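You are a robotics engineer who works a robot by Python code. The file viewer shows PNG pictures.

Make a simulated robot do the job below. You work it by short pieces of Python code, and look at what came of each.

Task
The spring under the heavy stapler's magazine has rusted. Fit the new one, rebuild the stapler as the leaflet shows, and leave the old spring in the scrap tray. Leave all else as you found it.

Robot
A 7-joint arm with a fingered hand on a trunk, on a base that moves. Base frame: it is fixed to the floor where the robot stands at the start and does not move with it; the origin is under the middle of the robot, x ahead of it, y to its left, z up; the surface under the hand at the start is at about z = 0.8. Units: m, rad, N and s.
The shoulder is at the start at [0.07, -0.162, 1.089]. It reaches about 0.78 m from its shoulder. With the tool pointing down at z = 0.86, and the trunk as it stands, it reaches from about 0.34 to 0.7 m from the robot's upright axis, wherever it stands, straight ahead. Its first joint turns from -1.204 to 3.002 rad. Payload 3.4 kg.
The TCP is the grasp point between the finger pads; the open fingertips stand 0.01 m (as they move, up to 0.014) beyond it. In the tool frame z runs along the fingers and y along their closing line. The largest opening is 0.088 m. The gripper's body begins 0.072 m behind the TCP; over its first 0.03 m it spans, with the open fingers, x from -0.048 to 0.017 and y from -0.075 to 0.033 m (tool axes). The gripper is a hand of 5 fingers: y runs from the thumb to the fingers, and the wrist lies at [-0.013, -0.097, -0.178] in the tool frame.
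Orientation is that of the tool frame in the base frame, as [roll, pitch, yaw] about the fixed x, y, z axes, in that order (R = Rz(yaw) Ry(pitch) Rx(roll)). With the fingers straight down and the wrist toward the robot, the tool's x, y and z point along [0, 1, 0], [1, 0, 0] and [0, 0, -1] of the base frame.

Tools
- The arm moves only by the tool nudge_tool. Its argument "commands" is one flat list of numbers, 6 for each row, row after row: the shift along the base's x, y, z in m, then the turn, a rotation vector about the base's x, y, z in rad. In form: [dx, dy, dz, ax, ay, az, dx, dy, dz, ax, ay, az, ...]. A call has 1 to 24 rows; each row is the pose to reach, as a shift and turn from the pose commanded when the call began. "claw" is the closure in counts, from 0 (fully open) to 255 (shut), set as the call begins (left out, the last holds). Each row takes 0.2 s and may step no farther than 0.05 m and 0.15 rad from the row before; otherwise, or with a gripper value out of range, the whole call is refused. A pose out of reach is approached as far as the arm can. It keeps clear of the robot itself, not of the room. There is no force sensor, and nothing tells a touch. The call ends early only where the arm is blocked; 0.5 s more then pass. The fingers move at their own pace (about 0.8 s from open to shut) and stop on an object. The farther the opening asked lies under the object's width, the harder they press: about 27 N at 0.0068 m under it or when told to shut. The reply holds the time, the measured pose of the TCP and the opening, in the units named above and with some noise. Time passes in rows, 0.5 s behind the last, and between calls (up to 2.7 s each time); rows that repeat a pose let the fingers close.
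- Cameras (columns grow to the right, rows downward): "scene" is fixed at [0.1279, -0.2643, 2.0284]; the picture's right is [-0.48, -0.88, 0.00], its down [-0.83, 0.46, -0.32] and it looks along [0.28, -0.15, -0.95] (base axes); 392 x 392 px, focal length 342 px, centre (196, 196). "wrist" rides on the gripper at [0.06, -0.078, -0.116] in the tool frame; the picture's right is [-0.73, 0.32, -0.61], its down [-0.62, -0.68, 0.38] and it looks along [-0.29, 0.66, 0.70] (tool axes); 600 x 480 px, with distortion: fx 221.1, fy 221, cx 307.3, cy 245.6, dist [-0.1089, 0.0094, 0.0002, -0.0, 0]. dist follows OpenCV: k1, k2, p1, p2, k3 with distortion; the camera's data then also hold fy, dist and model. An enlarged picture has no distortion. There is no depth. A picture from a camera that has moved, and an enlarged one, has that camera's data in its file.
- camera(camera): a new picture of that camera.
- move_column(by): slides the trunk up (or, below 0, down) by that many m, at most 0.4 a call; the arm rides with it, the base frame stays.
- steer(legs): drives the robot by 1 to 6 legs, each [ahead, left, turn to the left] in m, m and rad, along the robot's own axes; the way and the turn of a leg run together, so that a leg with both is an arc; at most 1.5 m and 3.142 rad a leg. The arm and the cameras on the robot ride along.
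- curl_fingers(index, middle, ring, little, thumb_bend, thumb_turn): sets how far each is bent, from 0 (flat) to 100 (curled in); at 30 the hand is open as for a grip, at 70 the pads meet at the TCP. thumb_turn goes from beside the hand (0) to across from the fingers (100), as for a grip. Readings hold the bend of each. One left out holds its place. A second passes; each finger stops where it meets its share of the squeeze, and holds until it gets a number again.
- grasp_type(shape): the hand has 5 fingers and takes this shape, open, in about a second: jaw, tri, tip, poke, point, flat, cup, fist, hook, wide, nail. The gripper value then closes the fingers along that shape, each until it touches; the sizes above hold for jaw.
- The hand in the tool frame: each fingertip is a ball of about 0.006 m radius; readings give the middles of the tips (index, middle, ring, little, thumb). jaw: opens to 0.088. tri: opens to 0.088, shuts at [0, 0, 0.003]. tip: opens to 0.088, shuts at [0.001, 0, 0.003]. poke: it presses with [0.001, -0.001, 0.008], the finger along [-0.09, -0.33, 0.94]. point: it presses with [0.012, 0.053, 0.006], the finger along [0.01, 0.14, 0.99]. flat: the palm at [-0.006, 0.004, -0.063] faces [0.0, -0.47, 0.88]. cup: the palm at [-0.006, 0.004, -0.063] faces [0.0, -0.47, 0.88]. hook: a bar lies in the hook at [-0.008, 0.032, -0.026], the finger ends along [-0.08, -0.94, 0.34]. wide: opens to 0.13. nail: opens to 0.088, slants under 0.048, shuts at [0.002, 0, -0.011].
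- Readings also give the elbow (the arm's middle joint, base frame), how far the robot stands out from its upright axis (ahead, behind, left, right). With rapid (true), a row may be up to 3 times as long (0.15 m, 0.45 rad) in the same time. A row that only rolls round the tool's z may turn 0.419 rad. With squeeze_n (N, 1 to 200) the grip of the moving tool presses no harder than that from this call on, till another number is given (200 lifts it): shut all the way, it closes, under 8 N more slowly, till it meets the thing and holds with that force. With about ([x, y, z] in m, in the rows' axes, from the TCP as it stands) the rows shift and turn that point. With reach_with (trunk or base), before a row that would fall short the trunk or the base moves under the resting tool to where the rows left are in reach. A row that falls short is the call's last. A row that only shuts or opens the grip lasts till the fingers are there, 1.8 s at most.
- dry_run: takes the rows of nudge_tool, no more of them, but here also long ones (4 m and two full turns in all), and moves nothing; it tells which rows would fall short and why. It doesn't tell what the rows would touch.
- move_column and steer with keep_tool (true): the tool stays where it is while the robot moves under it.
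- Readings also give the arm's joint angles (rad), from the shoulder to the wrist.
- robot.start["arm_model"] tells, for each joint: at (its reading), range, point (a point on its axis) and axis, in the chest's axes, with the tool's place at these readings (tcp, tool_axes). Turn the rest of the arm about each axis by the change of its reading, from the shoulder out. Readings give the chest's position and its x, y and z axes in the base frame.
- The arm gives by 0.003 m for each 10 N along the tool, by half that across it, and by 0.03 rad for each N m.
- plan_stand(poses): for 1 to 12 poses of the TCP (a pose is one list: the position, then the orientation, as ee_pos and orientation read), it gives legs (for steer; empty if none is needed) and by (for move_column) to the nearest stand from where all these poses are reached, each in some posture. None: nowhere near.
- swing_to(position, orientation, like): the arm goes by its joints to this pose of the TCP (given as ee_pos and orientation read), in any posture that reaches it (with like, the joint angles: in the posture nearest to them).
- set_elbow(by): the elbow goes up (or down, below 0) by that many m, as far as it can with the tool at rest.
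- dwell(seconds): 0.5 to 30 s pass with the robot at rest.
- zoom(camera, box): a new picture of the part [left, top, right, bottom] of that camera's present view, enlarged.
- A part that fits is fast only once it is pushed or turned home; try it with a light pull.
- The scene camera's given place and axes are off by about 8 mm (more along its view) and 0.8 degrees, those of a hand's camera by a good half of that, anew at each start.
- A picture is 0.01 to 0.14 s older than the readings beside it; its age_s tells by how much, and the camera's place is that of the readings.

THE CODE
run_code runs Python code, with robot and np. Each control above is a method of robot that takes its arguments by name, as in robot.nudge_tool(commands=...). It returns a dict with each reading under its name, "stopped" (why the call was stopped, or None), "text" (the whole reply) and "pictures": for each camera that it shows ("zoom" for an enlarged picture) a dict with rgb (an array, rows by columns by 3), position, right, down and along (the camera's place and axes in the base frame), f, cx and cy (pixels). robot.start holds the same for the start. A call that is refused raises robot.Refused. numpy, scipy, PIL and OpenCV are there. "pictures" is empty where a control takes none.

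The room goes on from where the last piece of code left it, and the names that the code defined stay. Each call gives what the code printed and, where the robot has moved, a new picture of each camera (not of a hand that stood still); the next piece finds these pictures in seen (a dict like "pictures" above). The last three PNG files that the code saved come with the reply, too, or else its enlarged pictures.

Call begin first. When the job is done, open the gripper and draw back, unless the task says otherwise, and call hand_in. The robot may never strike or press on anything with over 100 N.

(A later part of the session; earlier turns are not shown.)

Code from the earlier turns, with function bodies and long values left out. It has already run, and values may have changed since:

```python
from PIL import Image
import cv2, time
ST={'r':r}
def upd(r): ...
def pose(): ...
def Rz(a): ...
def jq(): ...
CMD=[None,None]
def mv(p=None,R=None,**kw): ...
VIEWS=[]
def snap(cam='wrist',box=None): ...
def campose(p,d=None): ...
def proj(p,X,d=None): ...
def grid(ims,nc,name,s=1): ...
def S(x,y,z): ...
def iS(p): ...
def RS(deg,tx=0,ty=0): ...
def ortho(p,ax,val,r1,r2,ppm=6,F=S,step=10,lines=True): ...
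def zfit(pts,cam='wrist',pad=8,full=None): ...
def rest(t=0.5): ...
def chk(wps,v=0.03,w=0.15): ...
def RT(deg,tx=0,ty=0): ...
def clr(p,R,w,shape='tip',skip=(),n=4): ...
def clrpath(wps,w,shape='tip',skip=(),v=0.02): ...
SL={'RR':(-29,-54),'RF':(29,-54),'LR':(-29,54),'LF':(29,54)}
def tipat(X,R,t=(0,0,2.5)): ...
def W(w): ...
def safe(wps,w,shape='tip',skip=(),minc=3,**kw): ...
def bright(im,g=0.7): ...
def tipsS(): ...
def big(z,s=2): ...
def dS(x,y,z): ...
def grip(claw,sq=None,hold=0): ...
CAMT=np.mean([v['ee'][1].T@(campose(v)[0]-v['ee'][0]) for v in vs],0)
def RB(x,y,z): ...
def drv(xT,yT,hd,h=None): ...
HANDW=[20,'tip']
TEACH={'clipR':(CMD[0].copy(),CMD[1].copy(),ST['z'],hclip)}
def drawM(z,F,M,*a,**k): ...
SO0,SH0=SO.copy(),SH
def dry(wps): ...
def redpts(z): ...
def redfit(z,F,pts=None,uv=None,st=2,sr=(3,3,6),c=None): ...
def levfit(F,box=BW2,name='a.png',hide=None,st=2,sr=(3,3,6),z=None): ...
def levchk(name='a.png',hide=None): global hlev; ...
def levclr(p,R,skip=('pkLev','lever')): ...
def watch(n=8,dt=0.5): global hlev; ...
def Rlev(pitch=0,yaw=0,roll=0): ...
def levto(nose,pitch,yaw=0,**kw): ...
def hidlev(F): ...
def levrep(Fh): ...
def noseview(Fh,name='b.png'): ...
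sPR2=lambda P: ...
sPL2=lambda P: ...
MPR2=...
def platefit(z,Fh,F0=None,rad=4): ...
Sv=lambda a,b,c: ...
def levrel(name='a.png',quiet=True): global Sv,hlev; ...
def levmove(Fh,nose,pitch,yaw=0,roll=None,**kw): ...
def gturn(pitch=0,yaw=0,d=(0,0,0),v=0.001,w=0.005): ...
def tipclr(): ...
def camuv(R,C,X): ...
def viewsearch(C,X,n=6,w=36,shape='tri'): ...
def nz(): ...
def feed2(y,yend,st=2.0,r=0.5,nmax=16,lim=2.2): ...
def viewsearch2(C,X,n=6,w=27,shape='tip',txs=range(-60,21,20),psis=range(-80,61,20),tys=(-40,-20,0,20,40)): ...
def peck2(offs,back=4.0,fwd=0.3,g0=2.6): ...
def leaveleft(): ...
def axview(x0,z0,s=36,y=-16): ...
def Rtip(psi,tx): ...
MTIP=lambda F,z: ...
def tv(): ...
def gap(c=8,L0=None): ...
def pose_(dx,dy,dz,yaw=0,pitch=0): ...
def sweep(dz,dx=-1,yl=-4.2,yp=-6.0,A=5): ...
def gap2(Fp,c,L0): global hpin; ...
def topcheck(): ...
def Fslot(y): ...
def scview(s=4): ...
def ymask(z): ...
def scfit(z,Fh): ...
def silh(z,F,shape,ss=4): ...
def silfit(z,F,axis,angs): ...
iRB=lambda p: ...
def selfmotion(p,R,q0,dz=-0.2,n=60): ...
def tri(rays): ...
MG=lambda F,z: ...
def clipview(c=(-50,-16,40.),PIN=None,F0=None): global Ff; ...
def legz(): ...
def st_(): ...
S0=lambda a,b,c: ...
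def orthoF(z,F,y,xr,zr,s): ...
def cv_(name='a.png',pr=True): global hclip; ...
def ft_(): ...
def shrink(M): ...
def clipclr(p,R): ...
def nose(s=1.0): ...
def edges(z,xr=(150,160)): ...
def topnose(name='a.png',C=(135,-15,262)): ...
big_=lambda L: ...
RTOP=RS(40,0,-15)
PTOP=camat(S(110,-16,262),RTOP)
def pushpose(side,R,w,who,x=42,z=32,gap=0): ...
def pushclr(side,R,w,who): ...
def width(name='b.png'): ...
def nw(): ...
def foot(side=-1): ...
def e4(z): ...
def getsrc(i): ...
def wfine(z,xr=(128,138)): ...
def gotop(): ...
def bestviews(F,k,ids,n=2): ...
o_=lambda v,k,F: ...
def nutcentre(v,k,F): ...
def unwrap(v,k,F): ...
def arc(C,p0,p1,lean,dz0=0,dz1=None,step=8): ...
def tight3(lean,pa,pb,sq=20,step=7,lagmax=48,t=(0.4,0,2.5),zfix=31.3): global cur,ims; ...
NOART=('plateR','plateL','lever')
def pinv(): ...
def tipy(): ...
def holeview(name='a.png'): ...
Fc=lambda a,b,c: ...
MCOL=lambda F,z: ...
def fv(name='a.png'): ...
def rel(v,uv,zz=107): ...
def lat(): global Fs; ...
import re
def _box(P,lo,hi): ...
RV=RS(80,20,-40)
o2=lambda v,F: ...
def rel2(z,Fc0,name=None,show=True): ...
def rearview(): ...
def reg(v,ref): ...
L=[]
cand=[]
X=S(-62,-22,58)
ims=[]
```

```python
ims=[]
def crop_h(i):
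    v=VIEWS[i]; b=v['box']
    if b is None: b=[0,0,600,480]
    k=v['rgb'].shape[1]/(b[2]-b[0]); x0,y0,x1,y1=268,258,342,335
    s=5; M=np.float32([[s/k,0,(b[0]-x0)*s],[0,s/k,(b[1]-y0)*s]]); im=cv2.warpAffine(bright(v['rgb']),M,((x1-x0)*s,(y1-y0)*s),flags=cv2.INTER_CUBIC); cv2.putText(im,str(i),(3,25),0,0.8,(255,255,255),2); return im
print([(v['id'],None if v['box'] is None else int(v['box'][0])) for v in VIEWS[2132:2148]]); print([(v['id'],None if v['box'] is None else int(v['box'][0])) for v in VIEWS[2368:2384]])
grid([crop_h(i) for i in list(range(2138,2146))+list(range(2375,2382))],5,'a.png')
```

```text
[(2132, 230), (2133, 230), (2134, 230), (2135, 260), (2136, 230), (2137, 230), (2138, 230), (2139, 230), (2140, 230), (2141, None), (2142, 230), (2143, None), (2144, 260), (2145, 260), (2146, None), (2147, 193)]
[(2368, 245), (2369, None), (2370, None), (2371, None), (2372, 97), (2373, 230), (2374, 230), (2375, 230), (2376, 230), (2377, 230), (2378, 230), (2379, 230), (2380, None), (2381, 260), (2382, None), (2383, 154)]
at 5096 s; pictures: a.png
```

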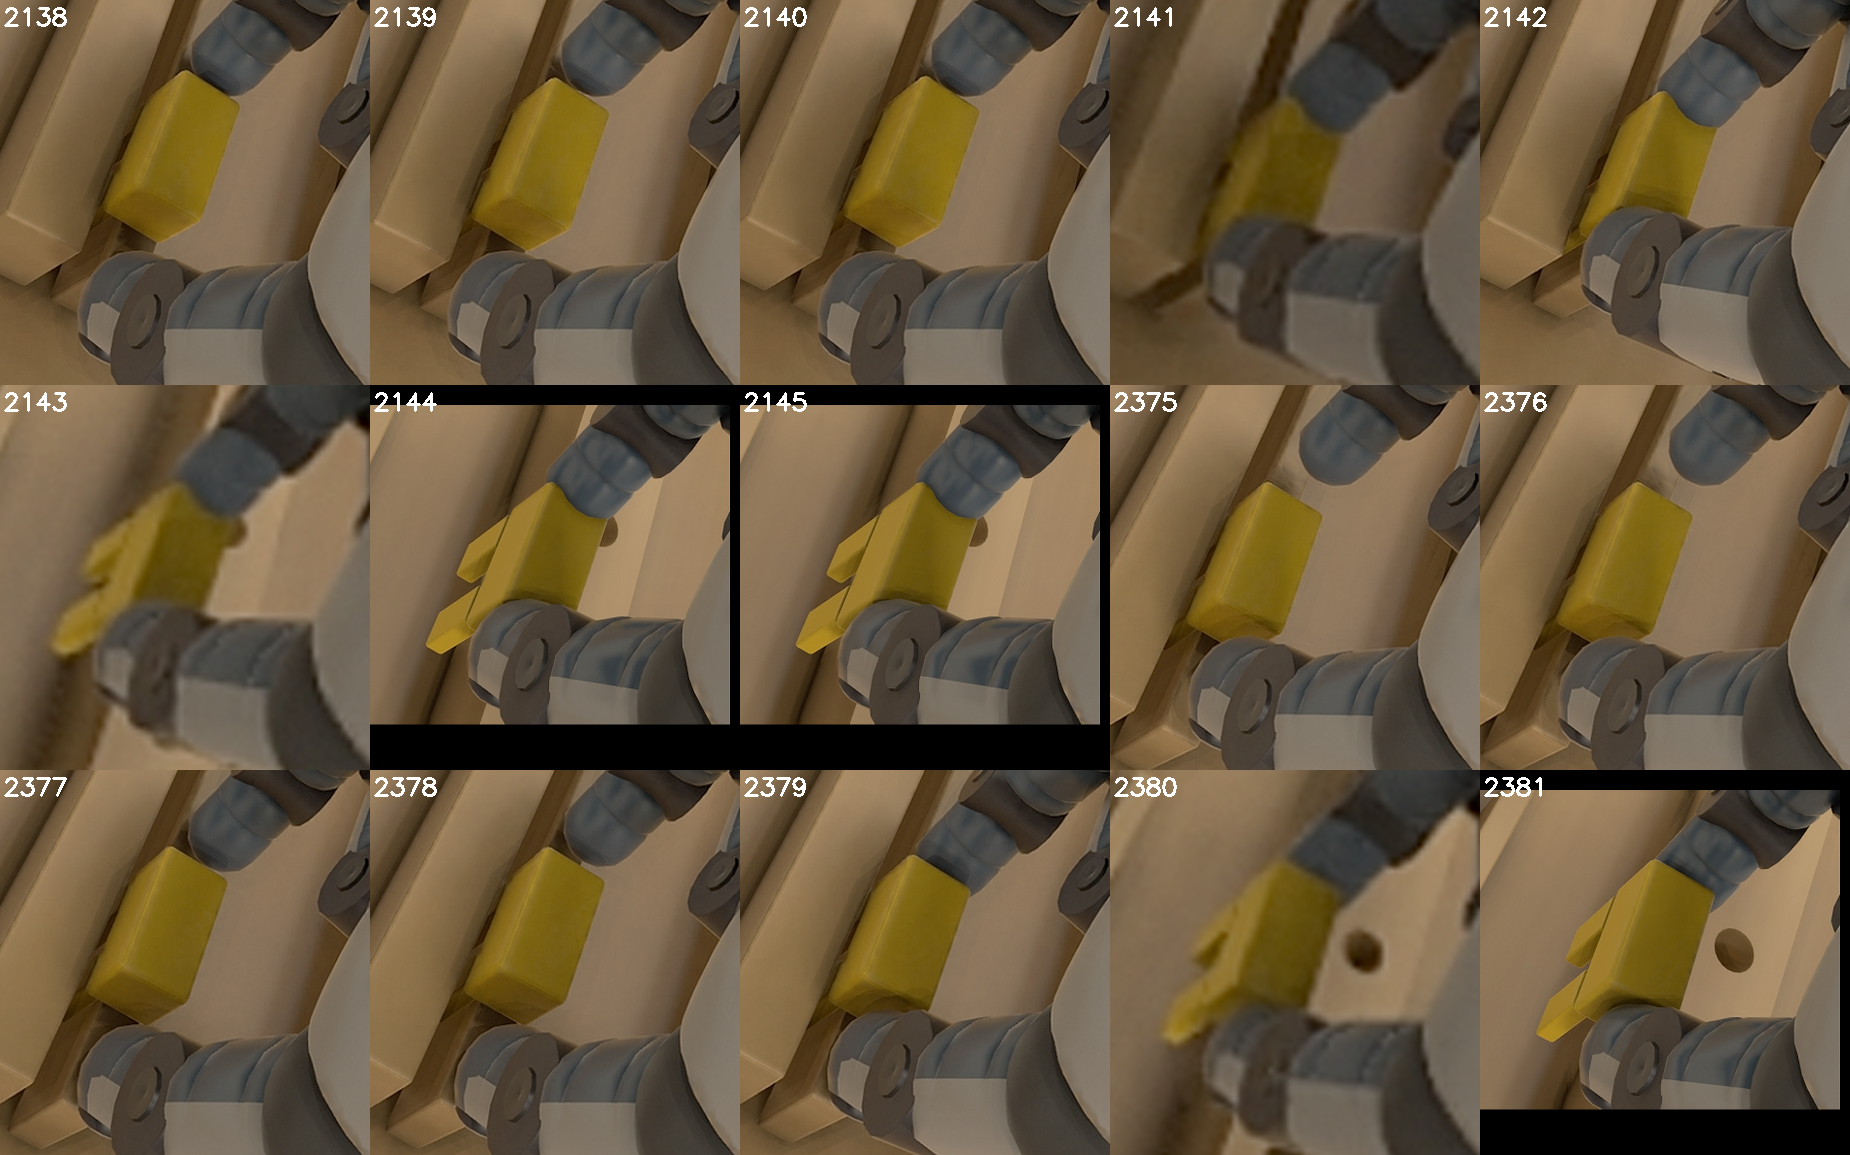

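```python
w2=[(S(0,-100,160),RV),(S(0,-130,170),RS(0,10)),(RB(0.47,-0.38,1.0),RT(-11,5,-15))]; safe(w2,30,v=0.025); print(np.round(jq(),2))
def screar():
    z=snap('scene',[48,190,113,255]); uv=proj(SCZ,S(-62,-22,62)) if 'SCZ' in globals() else None; return z
SCZ=snap('scene',[48,190,113,255]); print(proj(SCZ,S(-62,-22,62)),SCZ['rgb'].shape)
drv(0.165,0.29,15,1.26); print(np.round(jq(),2),iS(pose()[0]))
z=snap('scene',[48,190,113,255])
grid([bright(SCZ['rgb']),bright(z['rgb'])],2,'a.png',2)
```

```text
[ 1.19  1.55 -1.65  1.92  0.6  -0.38  1.15]
[263.7162 155.0608] (392, 392, 3)
base [ 0.2626  0.2116 -0.113 ] T [0.166  0.2936]
[ 1.22  1.57 -1.62  1.94  0.72 -0.42  1.04] [101.4735 -32.0933 199.5   ]
at 5104 s; pictures: scene, wrist, a.png
```

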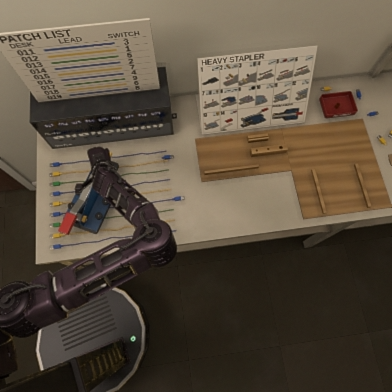

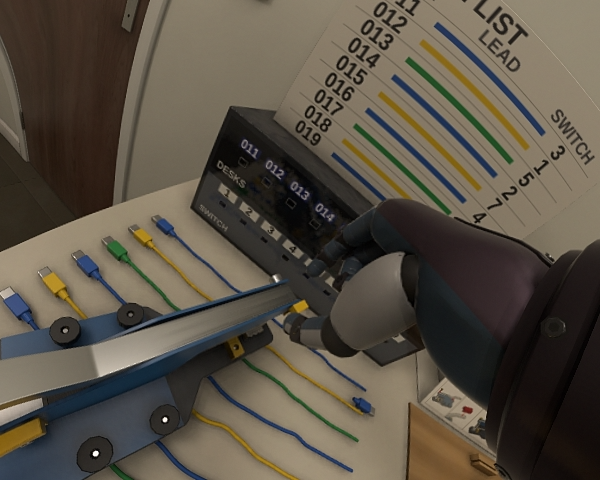

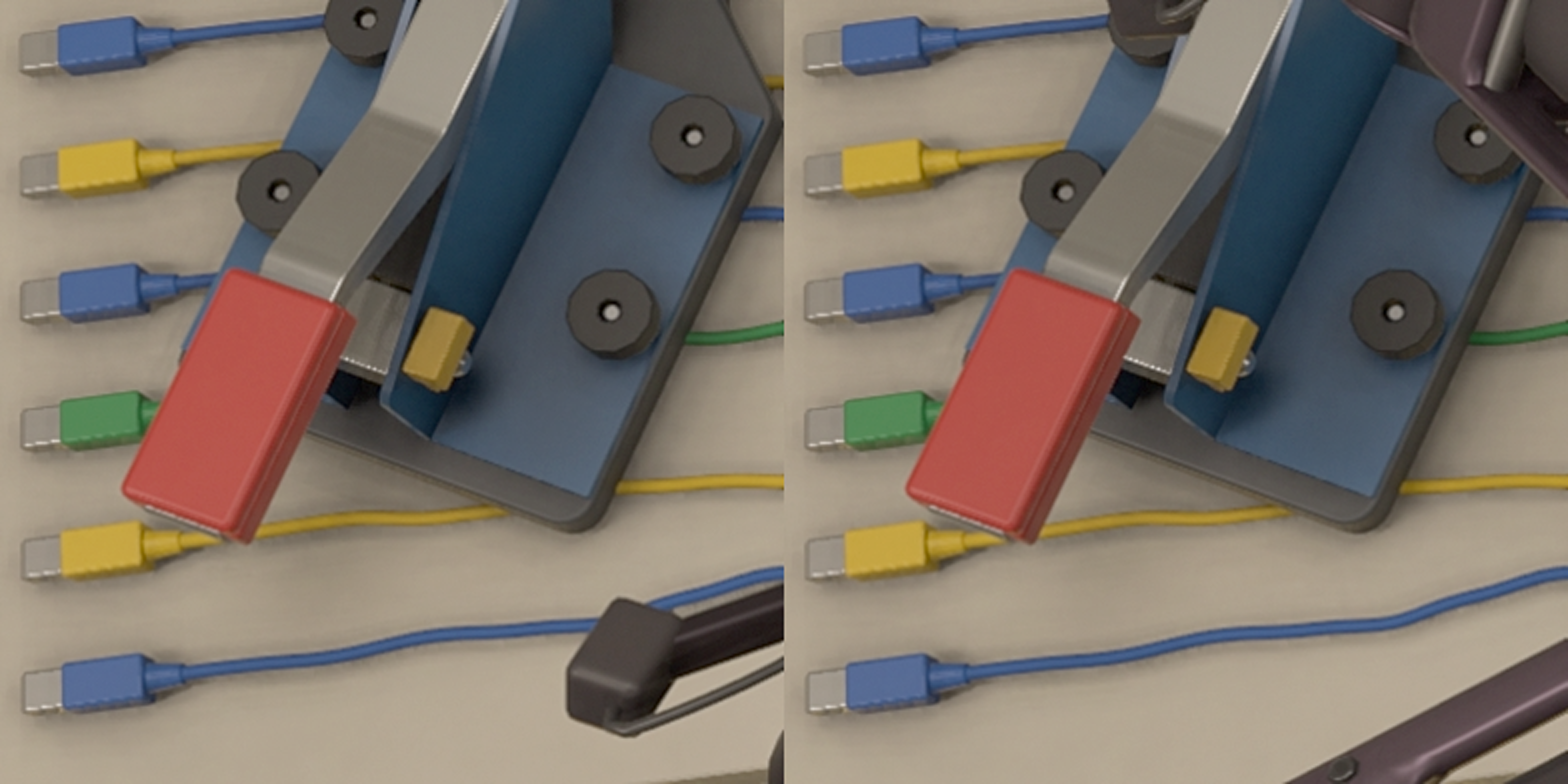

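```python
def rearmon(z=None):
    z=z or snap('scene',[48,190,113,255]); b=z['box']; k=z['rgb'].shape[1]/(b[2]-b[0]); im=z['rgb'].astype(np.float32)
    s=8; x0,y0=77,211; M=np.float32([[s/k,0,(b[0]-x0)*s+0.5*s/k],[0,s/k,(b[1]-y0)*s+0.5*s/k]]); im=cv2.warpAffine(im,M,(16*s,18*s),flags=cv2.INTER_LINEAR)
    r=(im[...,0]-im[...,2])/(im[...,0]+im[...,2]+1); m=np.clip((r-0.1)/0.25,0,1); m[:,:20]=0
    yy,xx=np.mgrid[:m.shape[0],:m.shape[1]]; ST['rm']=im.astype(np.uint8)
    return np.round([(m*xx).sum()/m.sum(),(m*yy).sum()/m.sum(),m.sum()],1)
print('deep',rearmon(VIEWS[2415]),rearmon(VIEWS[2454])); a=ST['rm']; print('latched',rearmon(SCZ),rearmon(z),rearmon()); grid([bright(a),bright(ST['rm'])],2,'b.png',3)
w=[(PTOP,RTOP)]; print(chk(w),clrpath(w,30,skip=NOART)); safe(w,30,v=0.015,minc=5,skip=NOART); rest()
z=zfit([S(160,34,96),S(190,34,96),S(160,-30,96),S(190,-30,96)],pad=3); print(iS(campose(z)[0]))
grid([ortho(VIEWS[2411],'z',107,(160,192),(-32,34),16,step=2),ortho(z,'z',107,(160,192),(-32,34),16,step=2)],2,'a.png')
```

```text
deep [  56.5   63.1 1973. ] [  56.8   62.6 1921.1]
latched [  55.6   61.  2016.8] [  56.6   62.6 1906.8] [  56.5   62.4 1914.5]
(0.687, 1.097, array([ 1.13,  1.22, -1.41,  1.36,  0.95, -0.52,  0.48])) (19.6, 'index', 'switch')
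[107.0865 -16.2916 260.3688]
at 5107 s; pictures: scene, wrist, b.png, a.png
```

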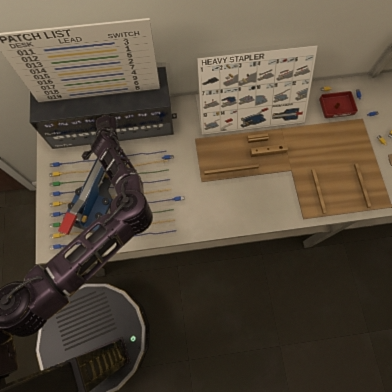

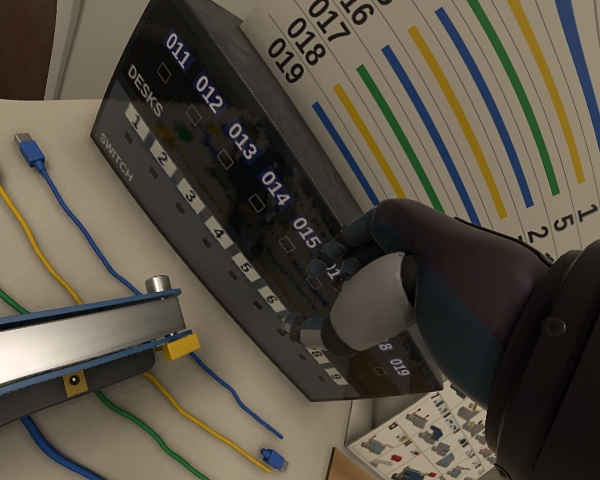

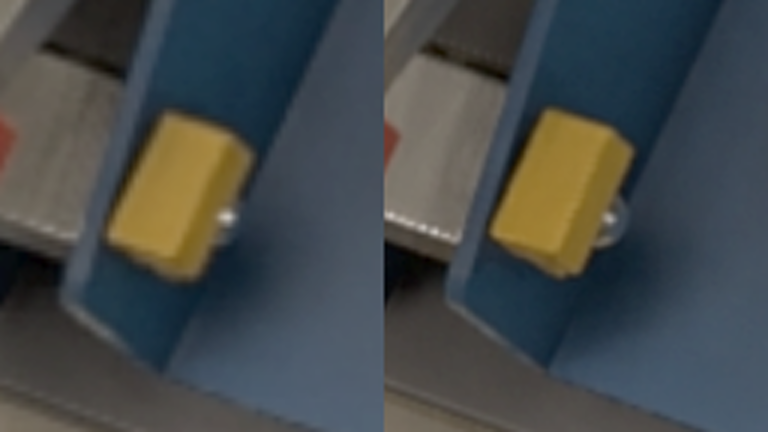

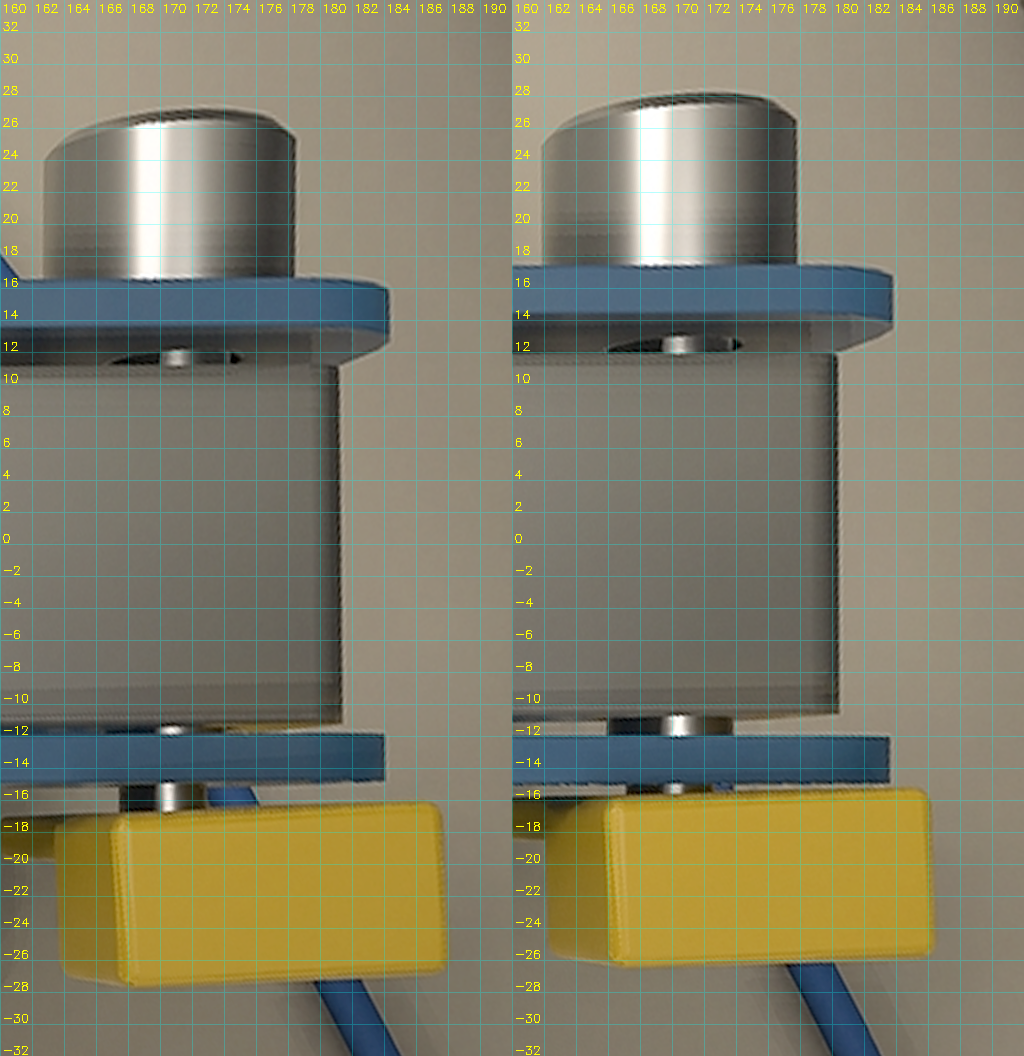

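```python
def rearmon(z=None):
    z=z or snap('scene',[48,190,113,255]); b=z['box']; k=z['rgb'].shape[1]/(b[2]-b[0]); im=z['rgb'].astype(np.float32)
    s=8; x0,y0=77,211; M=np.float32([[s/k,0,(b[0]-x0)*s+0.5*s/k],[0,s/k,(b[1]-y0)*s+0.5*s/k]]); im=cv2.warpAffine(im,M,(16*s,18*s),flags=cv2.INTER_LINEAR); ST['rm']=im.astype(np.uint8)
    r=im[...,0]-im[...,2]; out=[]
    for y in range(46,72,2):
        row=r[y,22:70]; lo=row[:8].mean(); hi=np.percentile(row,90); h=(lo+hi)/2; i=np.argmax(row>h); out.append(22+i-1+(h-row[i-1])/(row[i]-row[i-1]+1e-6))
    return round(float(np.mean(out)),2)
print('deep',rearmon(VIEWS[2415]),rearmon(VIEWS[2454]),'latched',rearmon(SCZ))
NB2=z['box']; z0=z
def edges(zz):
    q=dict(z0); q['rgb']=zz['rgb']; return wfine(q,(158,163))
print(ST['r']['time_s'],edges(z0))
for i in range(4):
    upd(robot.dwell(seconds=30)); zz=snap('wrist',NB2); e=edges(zz); print(ST['r']['time_s'],e,round(e[-1]-e[0],2))
print(rearmon())
grid([bright(z0['rgb']),bright(zz['rgb'])],2,'a.png',1.3)
```

```text
deep 45.4 45.0 latched 43.51
5107.1 [-18.35, -17.78, -15.78, -15.06, -11.93, -11.11, -10.63, -9.16, 11.14, 11.9, 13.67, 14.46, 17.46]
5137.1 [-18.25, -17.71, -15.7, -14.98, -11.84, -11.03, -10.53, -9.07, 11.23, 11.99, 13.76, 14.55, 17.55] 35.8
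5167.1 [-18.26, -17.72, -15.71, -14.99, -11.85, -11.03, -10.54, -9.09, 11.22, 11.98, 13.75, 14.54, 17.54] 35.8
5197.1 [-18.26, -17.71, -15.71, -14.99, -11.84, -11.03, -10.54, -9.08, 11.22, 11.98, 13.75, 14.54, 17.55] 35.81
5227.1 [-18.26, -17.71, -15.71, -14.99, -11.84, -11.03, -10.54, -9.07, 11.22, 11.98, 13.76, 14.54, 17.55] 35.81
43.55
at 5227 s; pictures: scene, wrist, a.png
```

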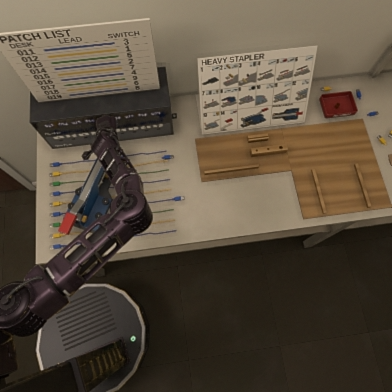

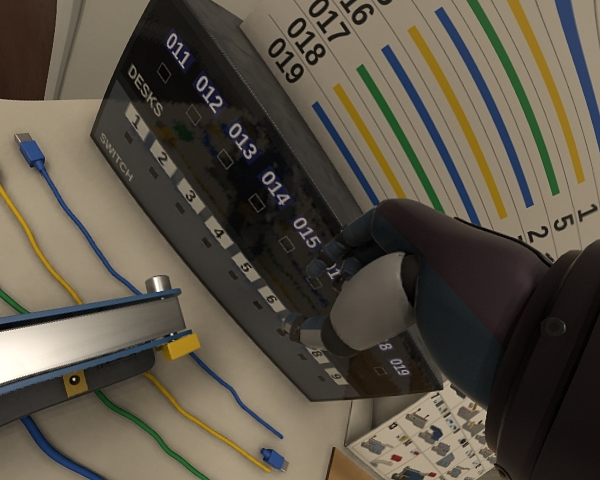

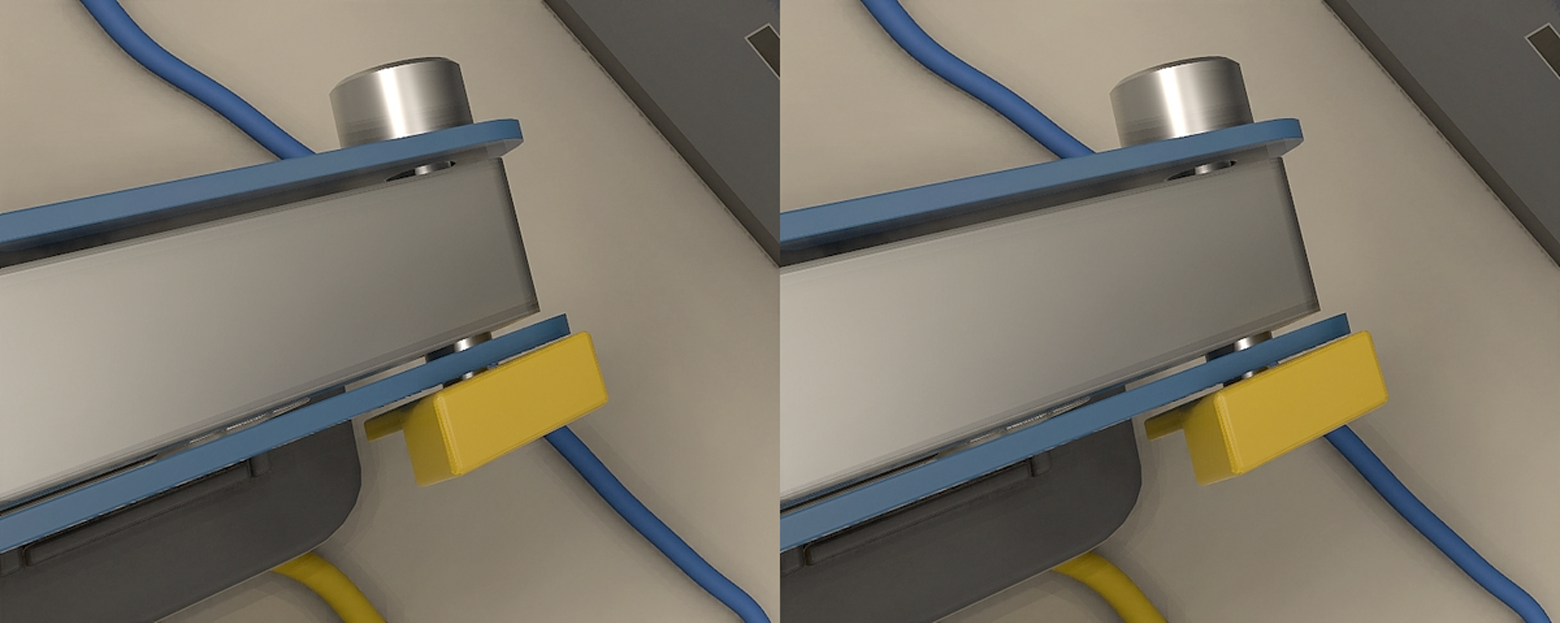

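```python
def prof(z,xr=(95,165)):
    ys=np.arange(-26,28,0.1); xs=np.arange(*xr,0.5); X=np.array([[S(a,b,107) for b in ys] for a in xs]).reshape(-1,3); uv=proj(z,X).astype(np.float32)
    im=z['rgb'].astype(np.float32); g=np.stack([cv2.remap(im[...,c],uv[:,:1].reshape(len(xs),-1),uv[:,1:].reshape(len(xs),-1),cv2.INTER_CUBIC).mean(0) for c in range(3)],1)
    return ys,g
from PIL import ImageDraw
rows=[]
for i in [2472,2473,2476,2478,2480,2483,2484,2485,2486,2488,2490,2492,2494,2497,2499,2502,2504,2507,2508]:
    ys,g=prof(VIEWS[i]); b=(g[:,2]-g[:,0])/(g.sum(1)/3+10); b=np.clip(b,0,None)
    def cen(lo,hi):
        m=(ys>lo)&(ys<hi); w=np.clip(b[m]-0.35*b[m].max(),0,None); return float((ys[m]*w).sum()/w.sum())
    l,r=cen(8,24),cen(-22,-6); print(i,round(l,2),round(r,2),round(l-r,2),iS(campose(VIEWS[i])[0]).round())
    rows.append(np.repeat(np.clip(g*2,0,255)[None].astype(np.uint8),20,0))
Image.fromarray(np.vstack(rows)).resize((1080,760)).save('a.png')
```

```text
2472 16.44 -11.69 28.13 [-135.  -31.  193.]
2473 15.01 -12.49 27.5 [-136.  -33.  191.]
2476 16.12 -12.22 28.34 [-135.  -31.  195.]
2478 14.43 -13.5 27.93 [-136.  -32.  198.]
2480 16.47 -12.02 28.49 [-134.  -31.  201.]
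2483 14.8 -13.78 28.58 [-134.  -32.  205.]
2484 15.48 -13.14 28.62 [-134.  -32.  208.]
2485 15.37 -12.92 28.29 [-135.  -31.  213.]
2486 15.05 -13.33 28.38 [-135.  -31.  217.]
2488 16.5 -11.82 28.31 [-136.  -30.  209.]
2490 15.52 -12.75 28.27 [-134.  -37.  210.]
2492 16.7 -12.17 28.87 [-133.  -36.  209.]
2494 16.14 -12.41 28.55 [-135.  -36.  206.]
2497 15.66 -12.88 28.54 [-132.  -36.  202.]
2499 16.47 -12.29 28.75 [-134.  -37.  200.]
2502 15.19 -13.11 28.3 [-133.  -37.  196.]
2504 16.06 -12.26 28.32 [-133.  -36.  193.]
2507 15.35 -12.79 28.13 [-133.  -36.  191.]
2508 15.39 -12.75 28.14 [-133.  -36.  192.]
at 5227 s; pictures: a.png
```

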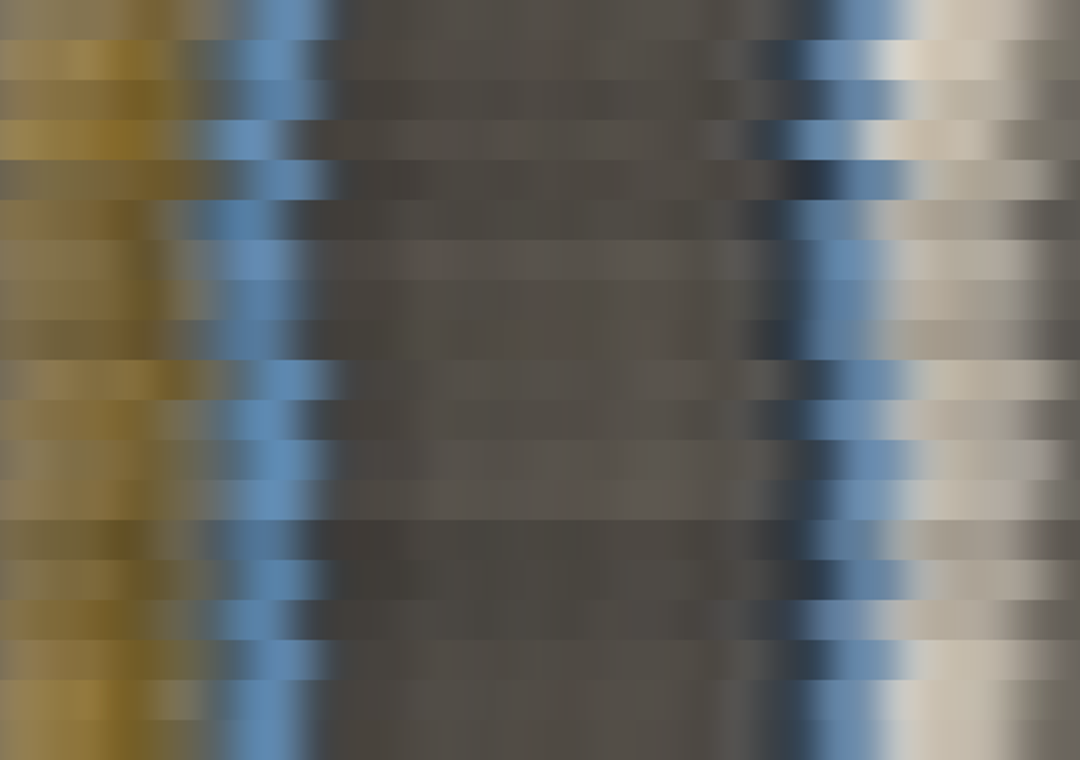

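```python
cand=[]
for v in VIEWS[:330]:
    if v.get('cam')!='wrist' or v.get('rgb') is None: continue
    X=S0(160,0,107); C,Rc=campose(v); d=Rz(-SH0)@(C-X)*1000
    if Rc[:,2]@(X-C)<=0 or d[2]<90 or abs(d[1])>70: continue
    uv=proj(v,np.array([S0(160,20,107),S0(160,-20,107)]))
    if (uv>10).all() and (uv[:,0]<590).all() and (uv[:,1]<470).all():
        ppm=np.linalg.norm(uv[0]-uv[1])/40
        if ppm>2.5: cand.append((v['id'],round(float(ppm),1),d.round().astype(int).tolist()))
print(len(cand)); print(cand)
```

```text
23
[(76, 4.5, [-26, 3, 195]), (188, 7.7, [-57, -18, 175]), (189, 7.7, [-56, -18, 175]), (190, 7.7, [-56, -18, 175]), (191, 7.6, [-57, -18, 176]), (192, 7.6, [-57, -18, 176]), (193, 7.7, [-57, -18, 175]), (194, 7.7, [-57, -17, 175]), (195, 7.7, [-57, -17, 175]), (196, 7.6, [-57, -17, 176]), (197, 7.6, [-58, -18, 177]), (198, 7.6, [-56, -17, 176]), (199, 7.6, [-56, -19, 177]), (200, 7.6, [-56, -19, 177]), (201, 7.7, [-56, -20, 177]), (202, 7.7, [-56, -20, 177]), (203, 7.7, [-54, -19, 176]), (204, 7.7, [-54, -19, 176]), (205, 7.7, [-54, -19, 176]), (206, 7.7, [-57, -19, 176]), (207, 7.7, [-56, -19, 176]), (208, 7.7, [-58, -20, 176]), (288, 5.1, [-56, 67, 114])]
at 5227 s; pictures: none, as the robot has not moved
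```

```python
ims=[]
for i in (76,188,197,208):
    v=VIEWS[i]; im=ortho(v,'z',107,(130,195),(-36,36),7,F=S0,step=5).copy(); cv2.putText(im,str(i),(200,490),0,0.8,(255,0,0),2); ims.append(im)
grid(ims,4,'a.png')
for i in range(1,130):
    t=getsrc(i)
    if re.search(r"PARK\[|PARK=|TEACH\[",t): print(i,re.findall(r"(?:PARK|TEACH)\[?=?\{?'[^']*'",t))
print({k:(v['id'] if isinstance(v,dict) and 'id' in v else [a['id'] for a in v if isinstance(a,dict) and 'id' in a]) for k,v in TEACH.items()})
```

```text
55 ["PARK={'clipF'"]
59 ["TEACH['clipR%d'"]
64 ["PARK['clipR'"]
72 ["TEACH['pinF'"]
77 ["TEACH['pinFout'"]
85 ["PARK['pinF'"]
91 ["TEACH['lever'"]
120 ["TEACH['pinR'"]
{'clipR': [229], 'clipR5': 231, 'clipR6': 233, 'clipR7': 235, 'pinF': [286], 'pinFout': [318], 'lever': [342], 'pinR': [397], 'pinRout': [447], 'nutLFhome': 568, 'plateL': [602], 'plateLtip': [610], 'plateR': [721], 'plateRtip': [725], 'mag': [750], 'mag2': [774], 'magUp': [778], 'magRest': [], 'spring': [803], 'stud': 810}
at 5227 s; pictures: a.png
```

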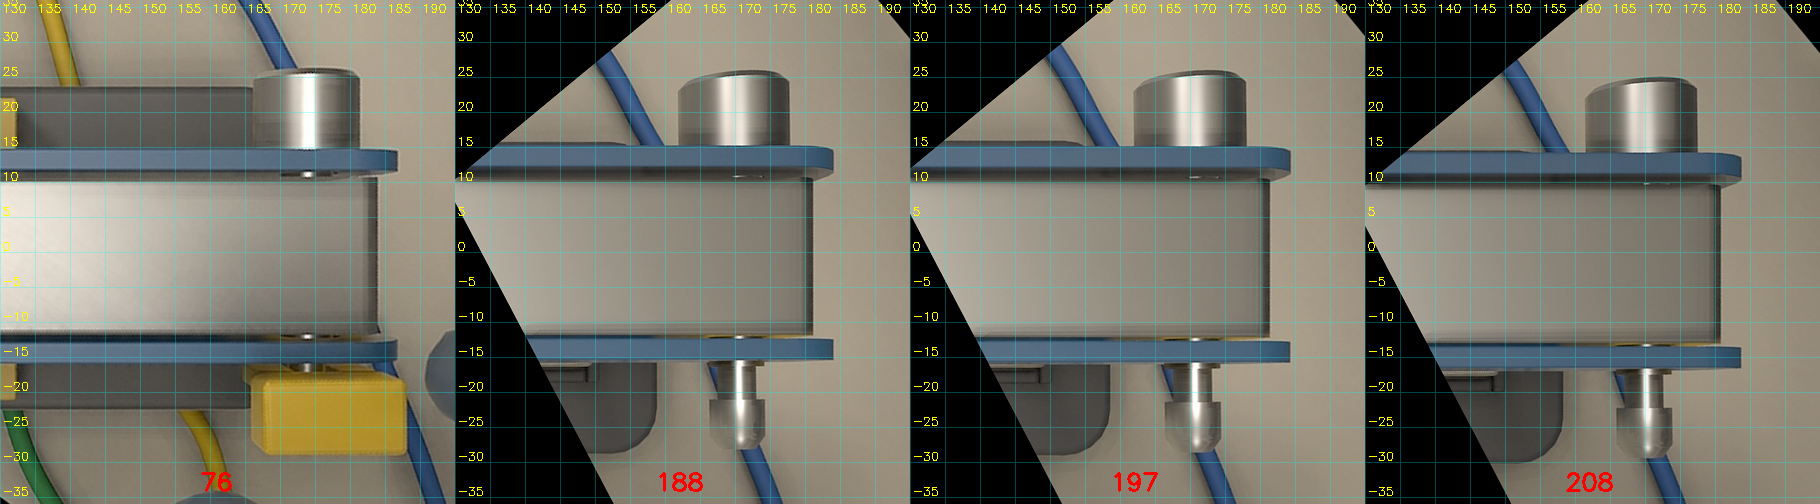

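```python
cand=[]
for v in VIEWS[290:600]:
    if v.get('cam')!='wrist' or v.get('rgb') is None: continue
    X=S0(150,0,107); C,Rc=campose(v); d=Rz(-SH0)@(C-X)*1000
    dc=Rc.T@(X-C)
    if dc[2]<=0 or np.hypot(dc[0],dc[1])/dc[2]>1.8 or d[2]<70: continue
    uv=proj(v,np.array([S0(150,20,107),S0(150,-20,107)]))
    if (uv>10).all() and (uv[:,0]<590).all() and (uv[:,1]<470).all():
        ppm=np.linalg.norm(uv[0]-uv[1])/40
        if ppm>0.9: cand.append((v['id'],round(float(ppm),1),d.round().astype(int).tolist()))
print(len(cand)); print(cand)
```

```text
43
[(290, 5.1, [-46, 71, 114]), (291, 1.3, [-45, 82, 115]), (292, 4.8, [-45, 82, 115]), (293, 1.2, [-46, 93, 115]), (295, 4.6, [-46, 93, 115]), (296, 4.7, [-47, 91, 115]), (304, 5.0, [-46, 75, 113]), (305, 5.1, [-46, 74, 113]), (306, 5.0, [-46, 76, 114]), (307, 4.9, [-46, 80, 113]), (308, 4.9, [-46, 83, 113]), (309, 4.8, [-46, 86, 112]), (310, 4.7, [-47, 90, 112]), (343, 5.1, [-215, -74, 108]), (344, 1.1, [-216, -74, 111]), (346, 5.0, [-216, -74, 111]), (347, 1.1, [-215, -74, 115]), (349, 4.9, [-215, -74, 115]), (352, 4.9, [-215, -74, 115]), (353, 1.5, [-219, -74, 112]), (354, 1.5, [-223, -73, 109]), (355, 1.5, [-216, -74, 119]), (357, 1.5, [-229, -74, 117]), (358, 1.5, [-243, -75, 119]), (359, 1.6, [-241, -74, 110]), (362, 1.1, [-109, 1, 222]), (363, 0.9, [-109, 1, 222]), (364, 6.5, [-109, 1, 222]), (369, 1.3, [-214, -74, 106]), (370, 5.1, [-214, -74, 106]), (371, 1.3, [-214, -76, 112]), (372, 4.9, [-214, -76, 112]), (373, 1.3, [-214, -74, 121]), (374, 4.8, [-214, -74, 121]), (375, 1.1, [-215, -73, 164]), (376, 1.1, [-215, -73, 164]), (390, 1.3, [-205, -115, 197]), (416, 1.1, [-206, -48, 150]), (595, 2.1, [-60, 94, 131]), (596, 1.9, [-60, 94, 131]), (597, 1.9, [-60, 94, 131]), (598, 2.0, [-60, 93, 119]), (599, 2.0, [-60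, 93, 119])]
at 5227 s; pictures: none, as the robot has not moved
```

```python
ims=[]
for i,F in ((364,S0),(416,S0),(1661,S),(1746,S),(1772,S),(1918,S),(1984,S),(2159,S),(2462,S)):
    v=VIEWS[i]; im=ortho(v,'z',107,(150,192),(-36,40),8,F=F,step=5).copy(); cv2.putText(im,str(i),(130,590),0,0.8,(255,0,0),2); ims.append(im)
grid(ims,5,'a.png')
```

```text
at 5227 s; pictures: a.png
```

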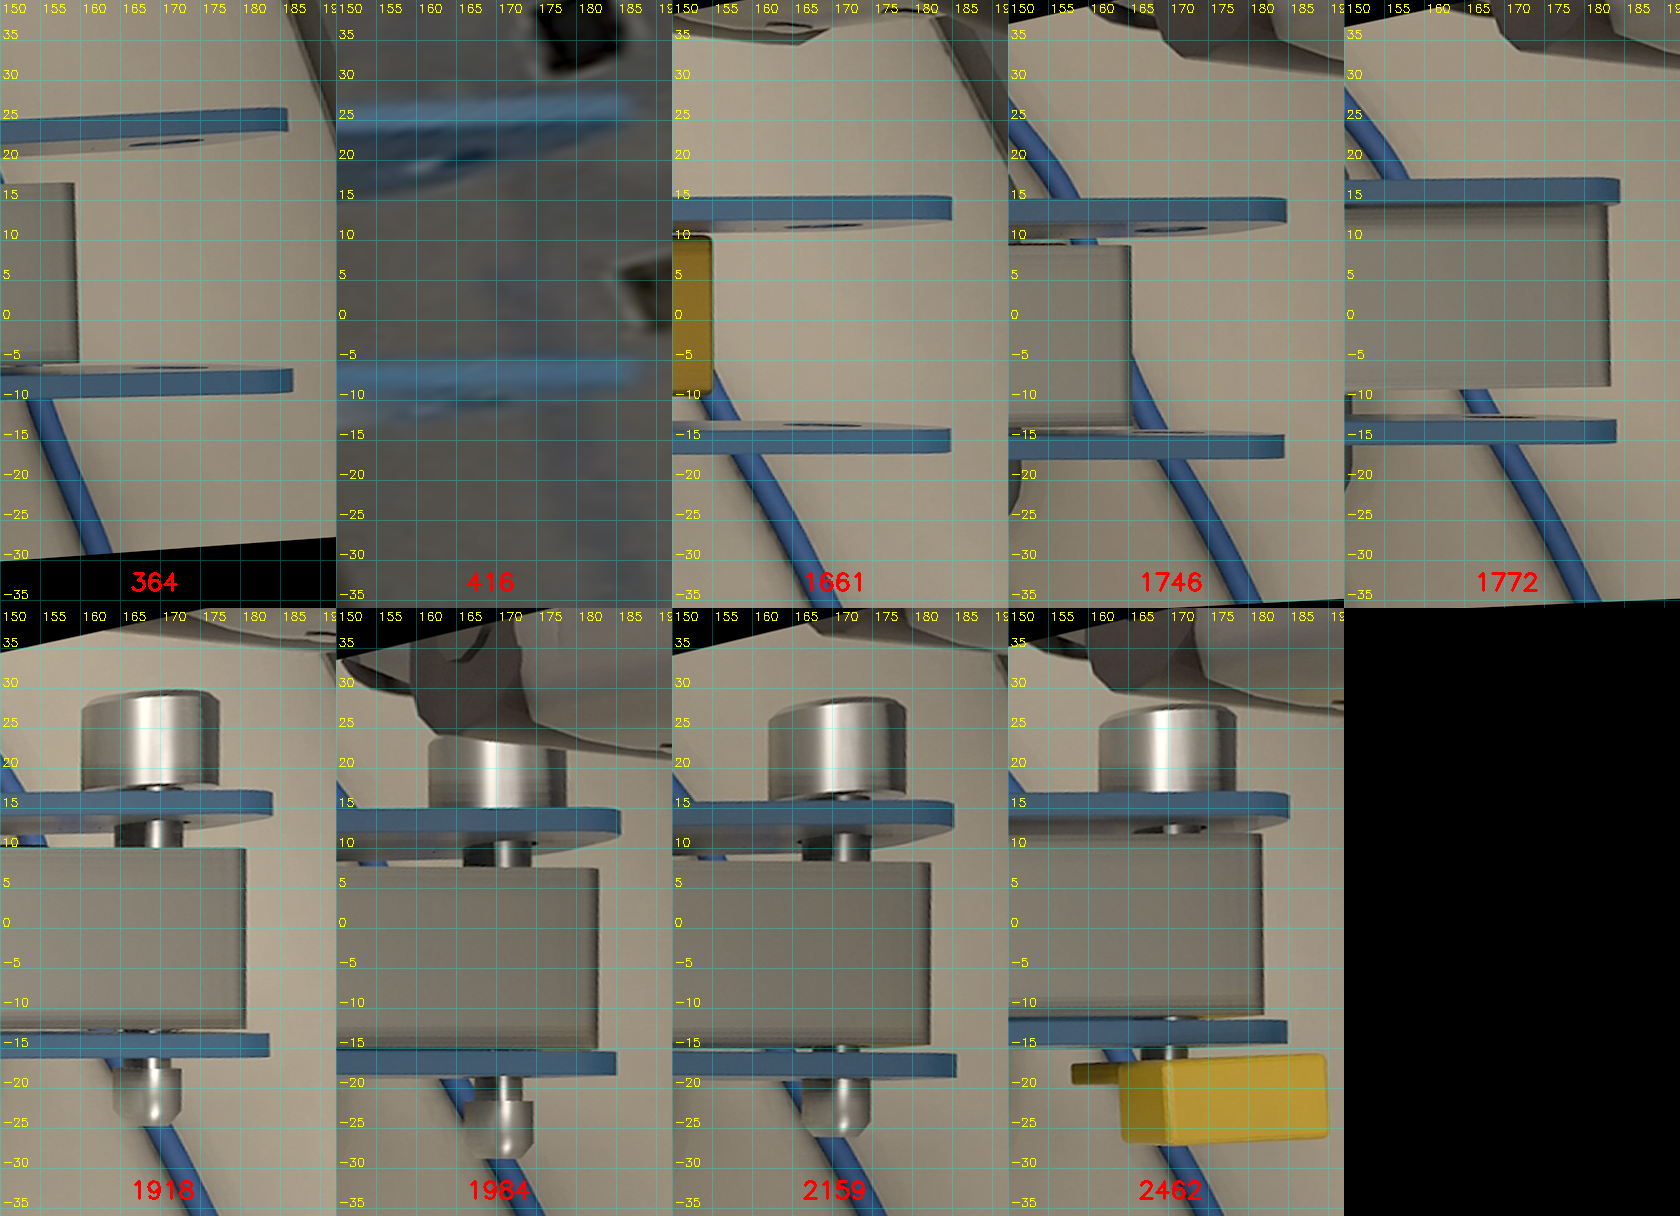

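```python
print(SL)
for xp in (25,40,55):
    for R in (RS(90,0,-20),RS(90,0,-10),RS(90,0,0)):
        pq=tipat(S(xp,0.5,87),R); w=[(S(150,-30,190),RS(50,0,-15)),(pq+dS(-5,0,65),R),(pq+dS(-2,0,35),R),(pq,R)]
        print(xp,chk(w),clr(pq,R,48,n=2),clr(pq,R,26,n=3,skip=('plateR','plateL')),[np.round(camuv(R,iS_:=pq+R@CAMT,X)) for X in (S(160,0,107),)])
```

```text
{'RR': (-29, -54), 'RF': (29, -54), 'LR': (-29, 54), 'LF': (29, 54)}
25 (0.431, 1.019, array([ 0.72,  1.36, -1.34,  1.93,  0.75, -0.4 ,  0.03])) [(7.3, 'middle', 'lever'), (8.5, 'thumb', 'plateR')] [(1.5, 'thumb', 'lever'), (2.5, 'index', 'lever'), (7.3, 'middle', 'lever')] [array([392., 381.])]
25 (0.548, 1.023, array([ 0.78,  1.34, -1.34,  1.82,  1.36, -0.43, -0.44])) [(7.1, 'middle', 'lever'), (7.4, 'middle', 'plateL')] [(1.5, 'thumb', 'lever'), (2.5, 'index', 'lever'), (7.1, 'middle', 'lever')] [array([418., 384.])]
25 (0.686, 1.023, array([ 0.77,  1.3 , -1.27,  1.68,  1.77, -0.57, -0.75])) [(4.4, 'middle', 'plateL'), (6.0, 'middle', 'lever')] [(1.5, 'thumb', 'lever'), (2.5, 'index', 'lever'), (6.0, 'middle', 'lever')] [array([447., 385.])]
40 (0.491, 1.019, array([ 0.74,  1.35, -1.34,  1.87,  0.87, -0.38, -0.09])) [(5.1, 'middle', 'plateL'), (7.3, 'middle', 'lever')] [(1.5, 'thumb', 'lever'), (2.5, 'index', 'lever'), (7.3, 'middle', 'lever')] [array([387., 375.])]
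40 (0.613, 1.023, array([ 0.79,  1.32, -1.33,  1.75,  1.47, -0.45, -0.56])) [(4.7, 'middle', 'plateL'), (7.1, 'middle', 'lever')] [(1.5, 'thumb', 'lever'), (2.5, 'index', 'lever'), (7.1, 'middle', 'lever')] [array([411., 377.])]
40 (0.716, 1.023, array([ 0.77,  1.27, -1.24,  1.61,  1.83, -0.62, -0.82])) [(3.4, 'middle', 'plateL'), (6.0, 'middle', 'lever')] [(1.5, 'thumb', 'lever'), (2.5, 'index', 'lever'), (6.0, 'middle', 'lever')] [array([436., 377.])]
55 (0.554, 1.019, array([ 0.77,  1.33, -1.35,  1.8 ,  1.  , -0.37, -0.22])) [(5.0, 'middle', 'plateL'), (7.3, 'middle', 'lever')] [(1.5, 'thumb', 'lever'), (2.5, 'index', 'lever'), (7.3, 'middle', 'lever')] [array([382., 368.])]
55 (0.68, 1.023, array([ 0.8 ,  1.3 , -1.31,  1.68,  1.56, -0.47, -0.67])) [(4.7, 'middle', 'plateL'), (7.1, 'middle', 'lever')] [(1.5, 'thumb', 'lever'), (2.5, 'index', 'lever'), (7.1, 'middle', 'lever')] [array([403., 368.])]
55 (0.684, 1.023, array([ 0.77,  1.25, -1.2 ,  1.53,  1.87, -0.66, -0.89])) [(3.4, 'middle', 'plateL'), (6.0, 'middle', 'lever')] [(1.5, 'thumb', 'lever'), (2.5, 'index', 'lever'), (6.0, 'middle', 'lever')] [array([425., 368.])]
at 5227 s; pictures: none, as the robot has not moved
```

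```python
Rq=RS(90.5,0,-20); pq=tipat(S(45,1.0,88.5),Rq)
w=[(S(150,-30,190),RS(50,0,-15)),(pq+dS(-5,0,65),Rq),(pq+dS(-2,0,35),Rq)]; print(chk(w+[(pq,Rq)]),clrpath(w,48,skip=NOART),clrpath(w,48),dry(w)[:30])
safe(w,48,v=0.02,claw=W(48),minc=4); HANDW[0]=48; rest(); print(tipsS()[[0,4]])
z=snap('wrist',[170,200,440,416]); ST['z']=z; zb=big(z,1.8); drawM(zb,S,MPR2,(255,0,0)); grid([zb['rgb']],1,'a.png'); print(rearmon())
```

```text
(0.513, 1.021, array([ 0.76,  1.34, -1.34,  1.85,  0.94, -0.38, -0.16])) (28.0, 'index', 'switch') (16.4, 'thumb', 'plateR') every row is in reach
fingerti
[[ 43.3  31.5 125.1]
 [ 42.1 -29.  124.7]]
43.55
at 5231 s; pictures: scene, wrist, a.png
```

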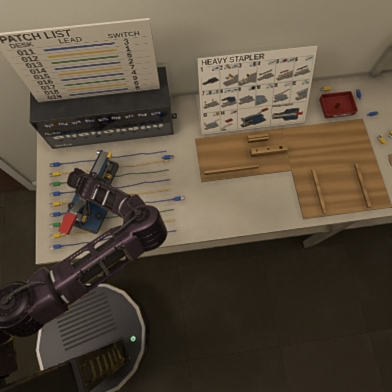

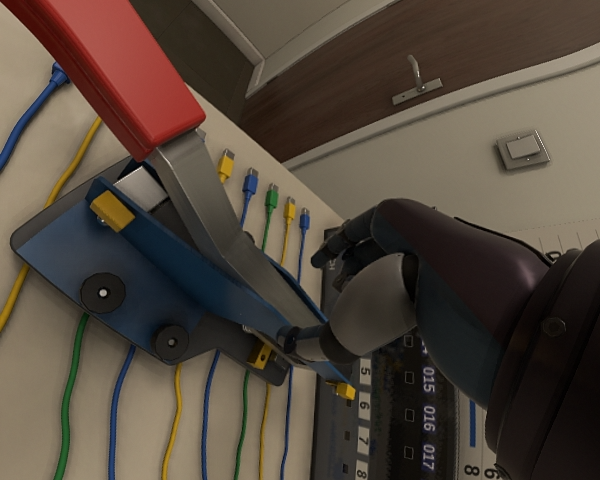

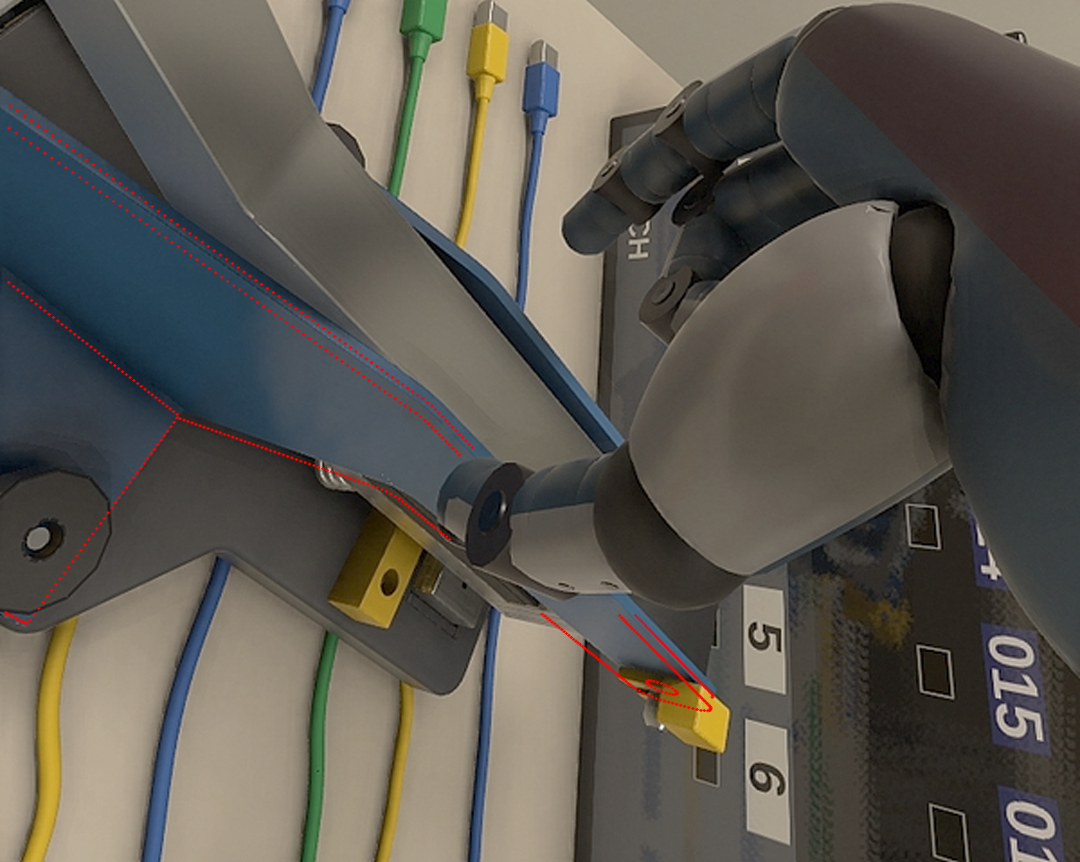

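```python
pq=tipat(S(45,1.8,88.5),Rq); safe([(pq,Rq)],48,v=0.005,minc=1); rest(); snap(); t=tipsS()[[0,4]]; print(t)
mv(CMD[0]+0.8*dS(0,1.8-t[:,1].mean(),0),v=0.001); rest(); snap(); print(tipsS()[[0,4]])
f=snap(); zM=zfit([S(5,22,100),S(5,-22,100),S(50,22,107),S(50,-22,107)],full=f,pad=2); MB=zM['box']; zR=zfit([S(-62+a,-20,55+b) for a in(-14,14) for b in (-14,14)],full=f,pad=1); RBX=zR['box']
print(rearmon())
grip(255,sq=4); st_(); ft_(); z1=snap('wrist',MB); z2=snap('wrist',RBX); print(rearmon())
grid([bright(zM['rgb']),bright(zR['rgb']),bright(z1['rgb']),bright(z2['rgb'])],2,'a.png',1.2)
```

```text
[[ 45.   32.3  88.3]
 [ 43.8 -28.2  87.9]]
[[ 44.9  30.8  89. ]
 [ 43.7 -29.7  88.6]]
43.51
grip 0.0274 [58.0, 97.0, 100.0, 100.0, 55.0, 100.0] [[0.0007, 0.0185, 0.0039], [-0.0068, -0.0006, -0.0452], [0.0004, -0.0241, 0.0034]]
hand [44.1  1.6 91.1] lag [-0.   0.   0.3] 0.0274 42.6
    tips [0.0007, 0.0185, 0.0039] [0.0004, -0.0241, 0.0034]
43.5
at 5240 s; pictures: scene, wrist, a.png
```

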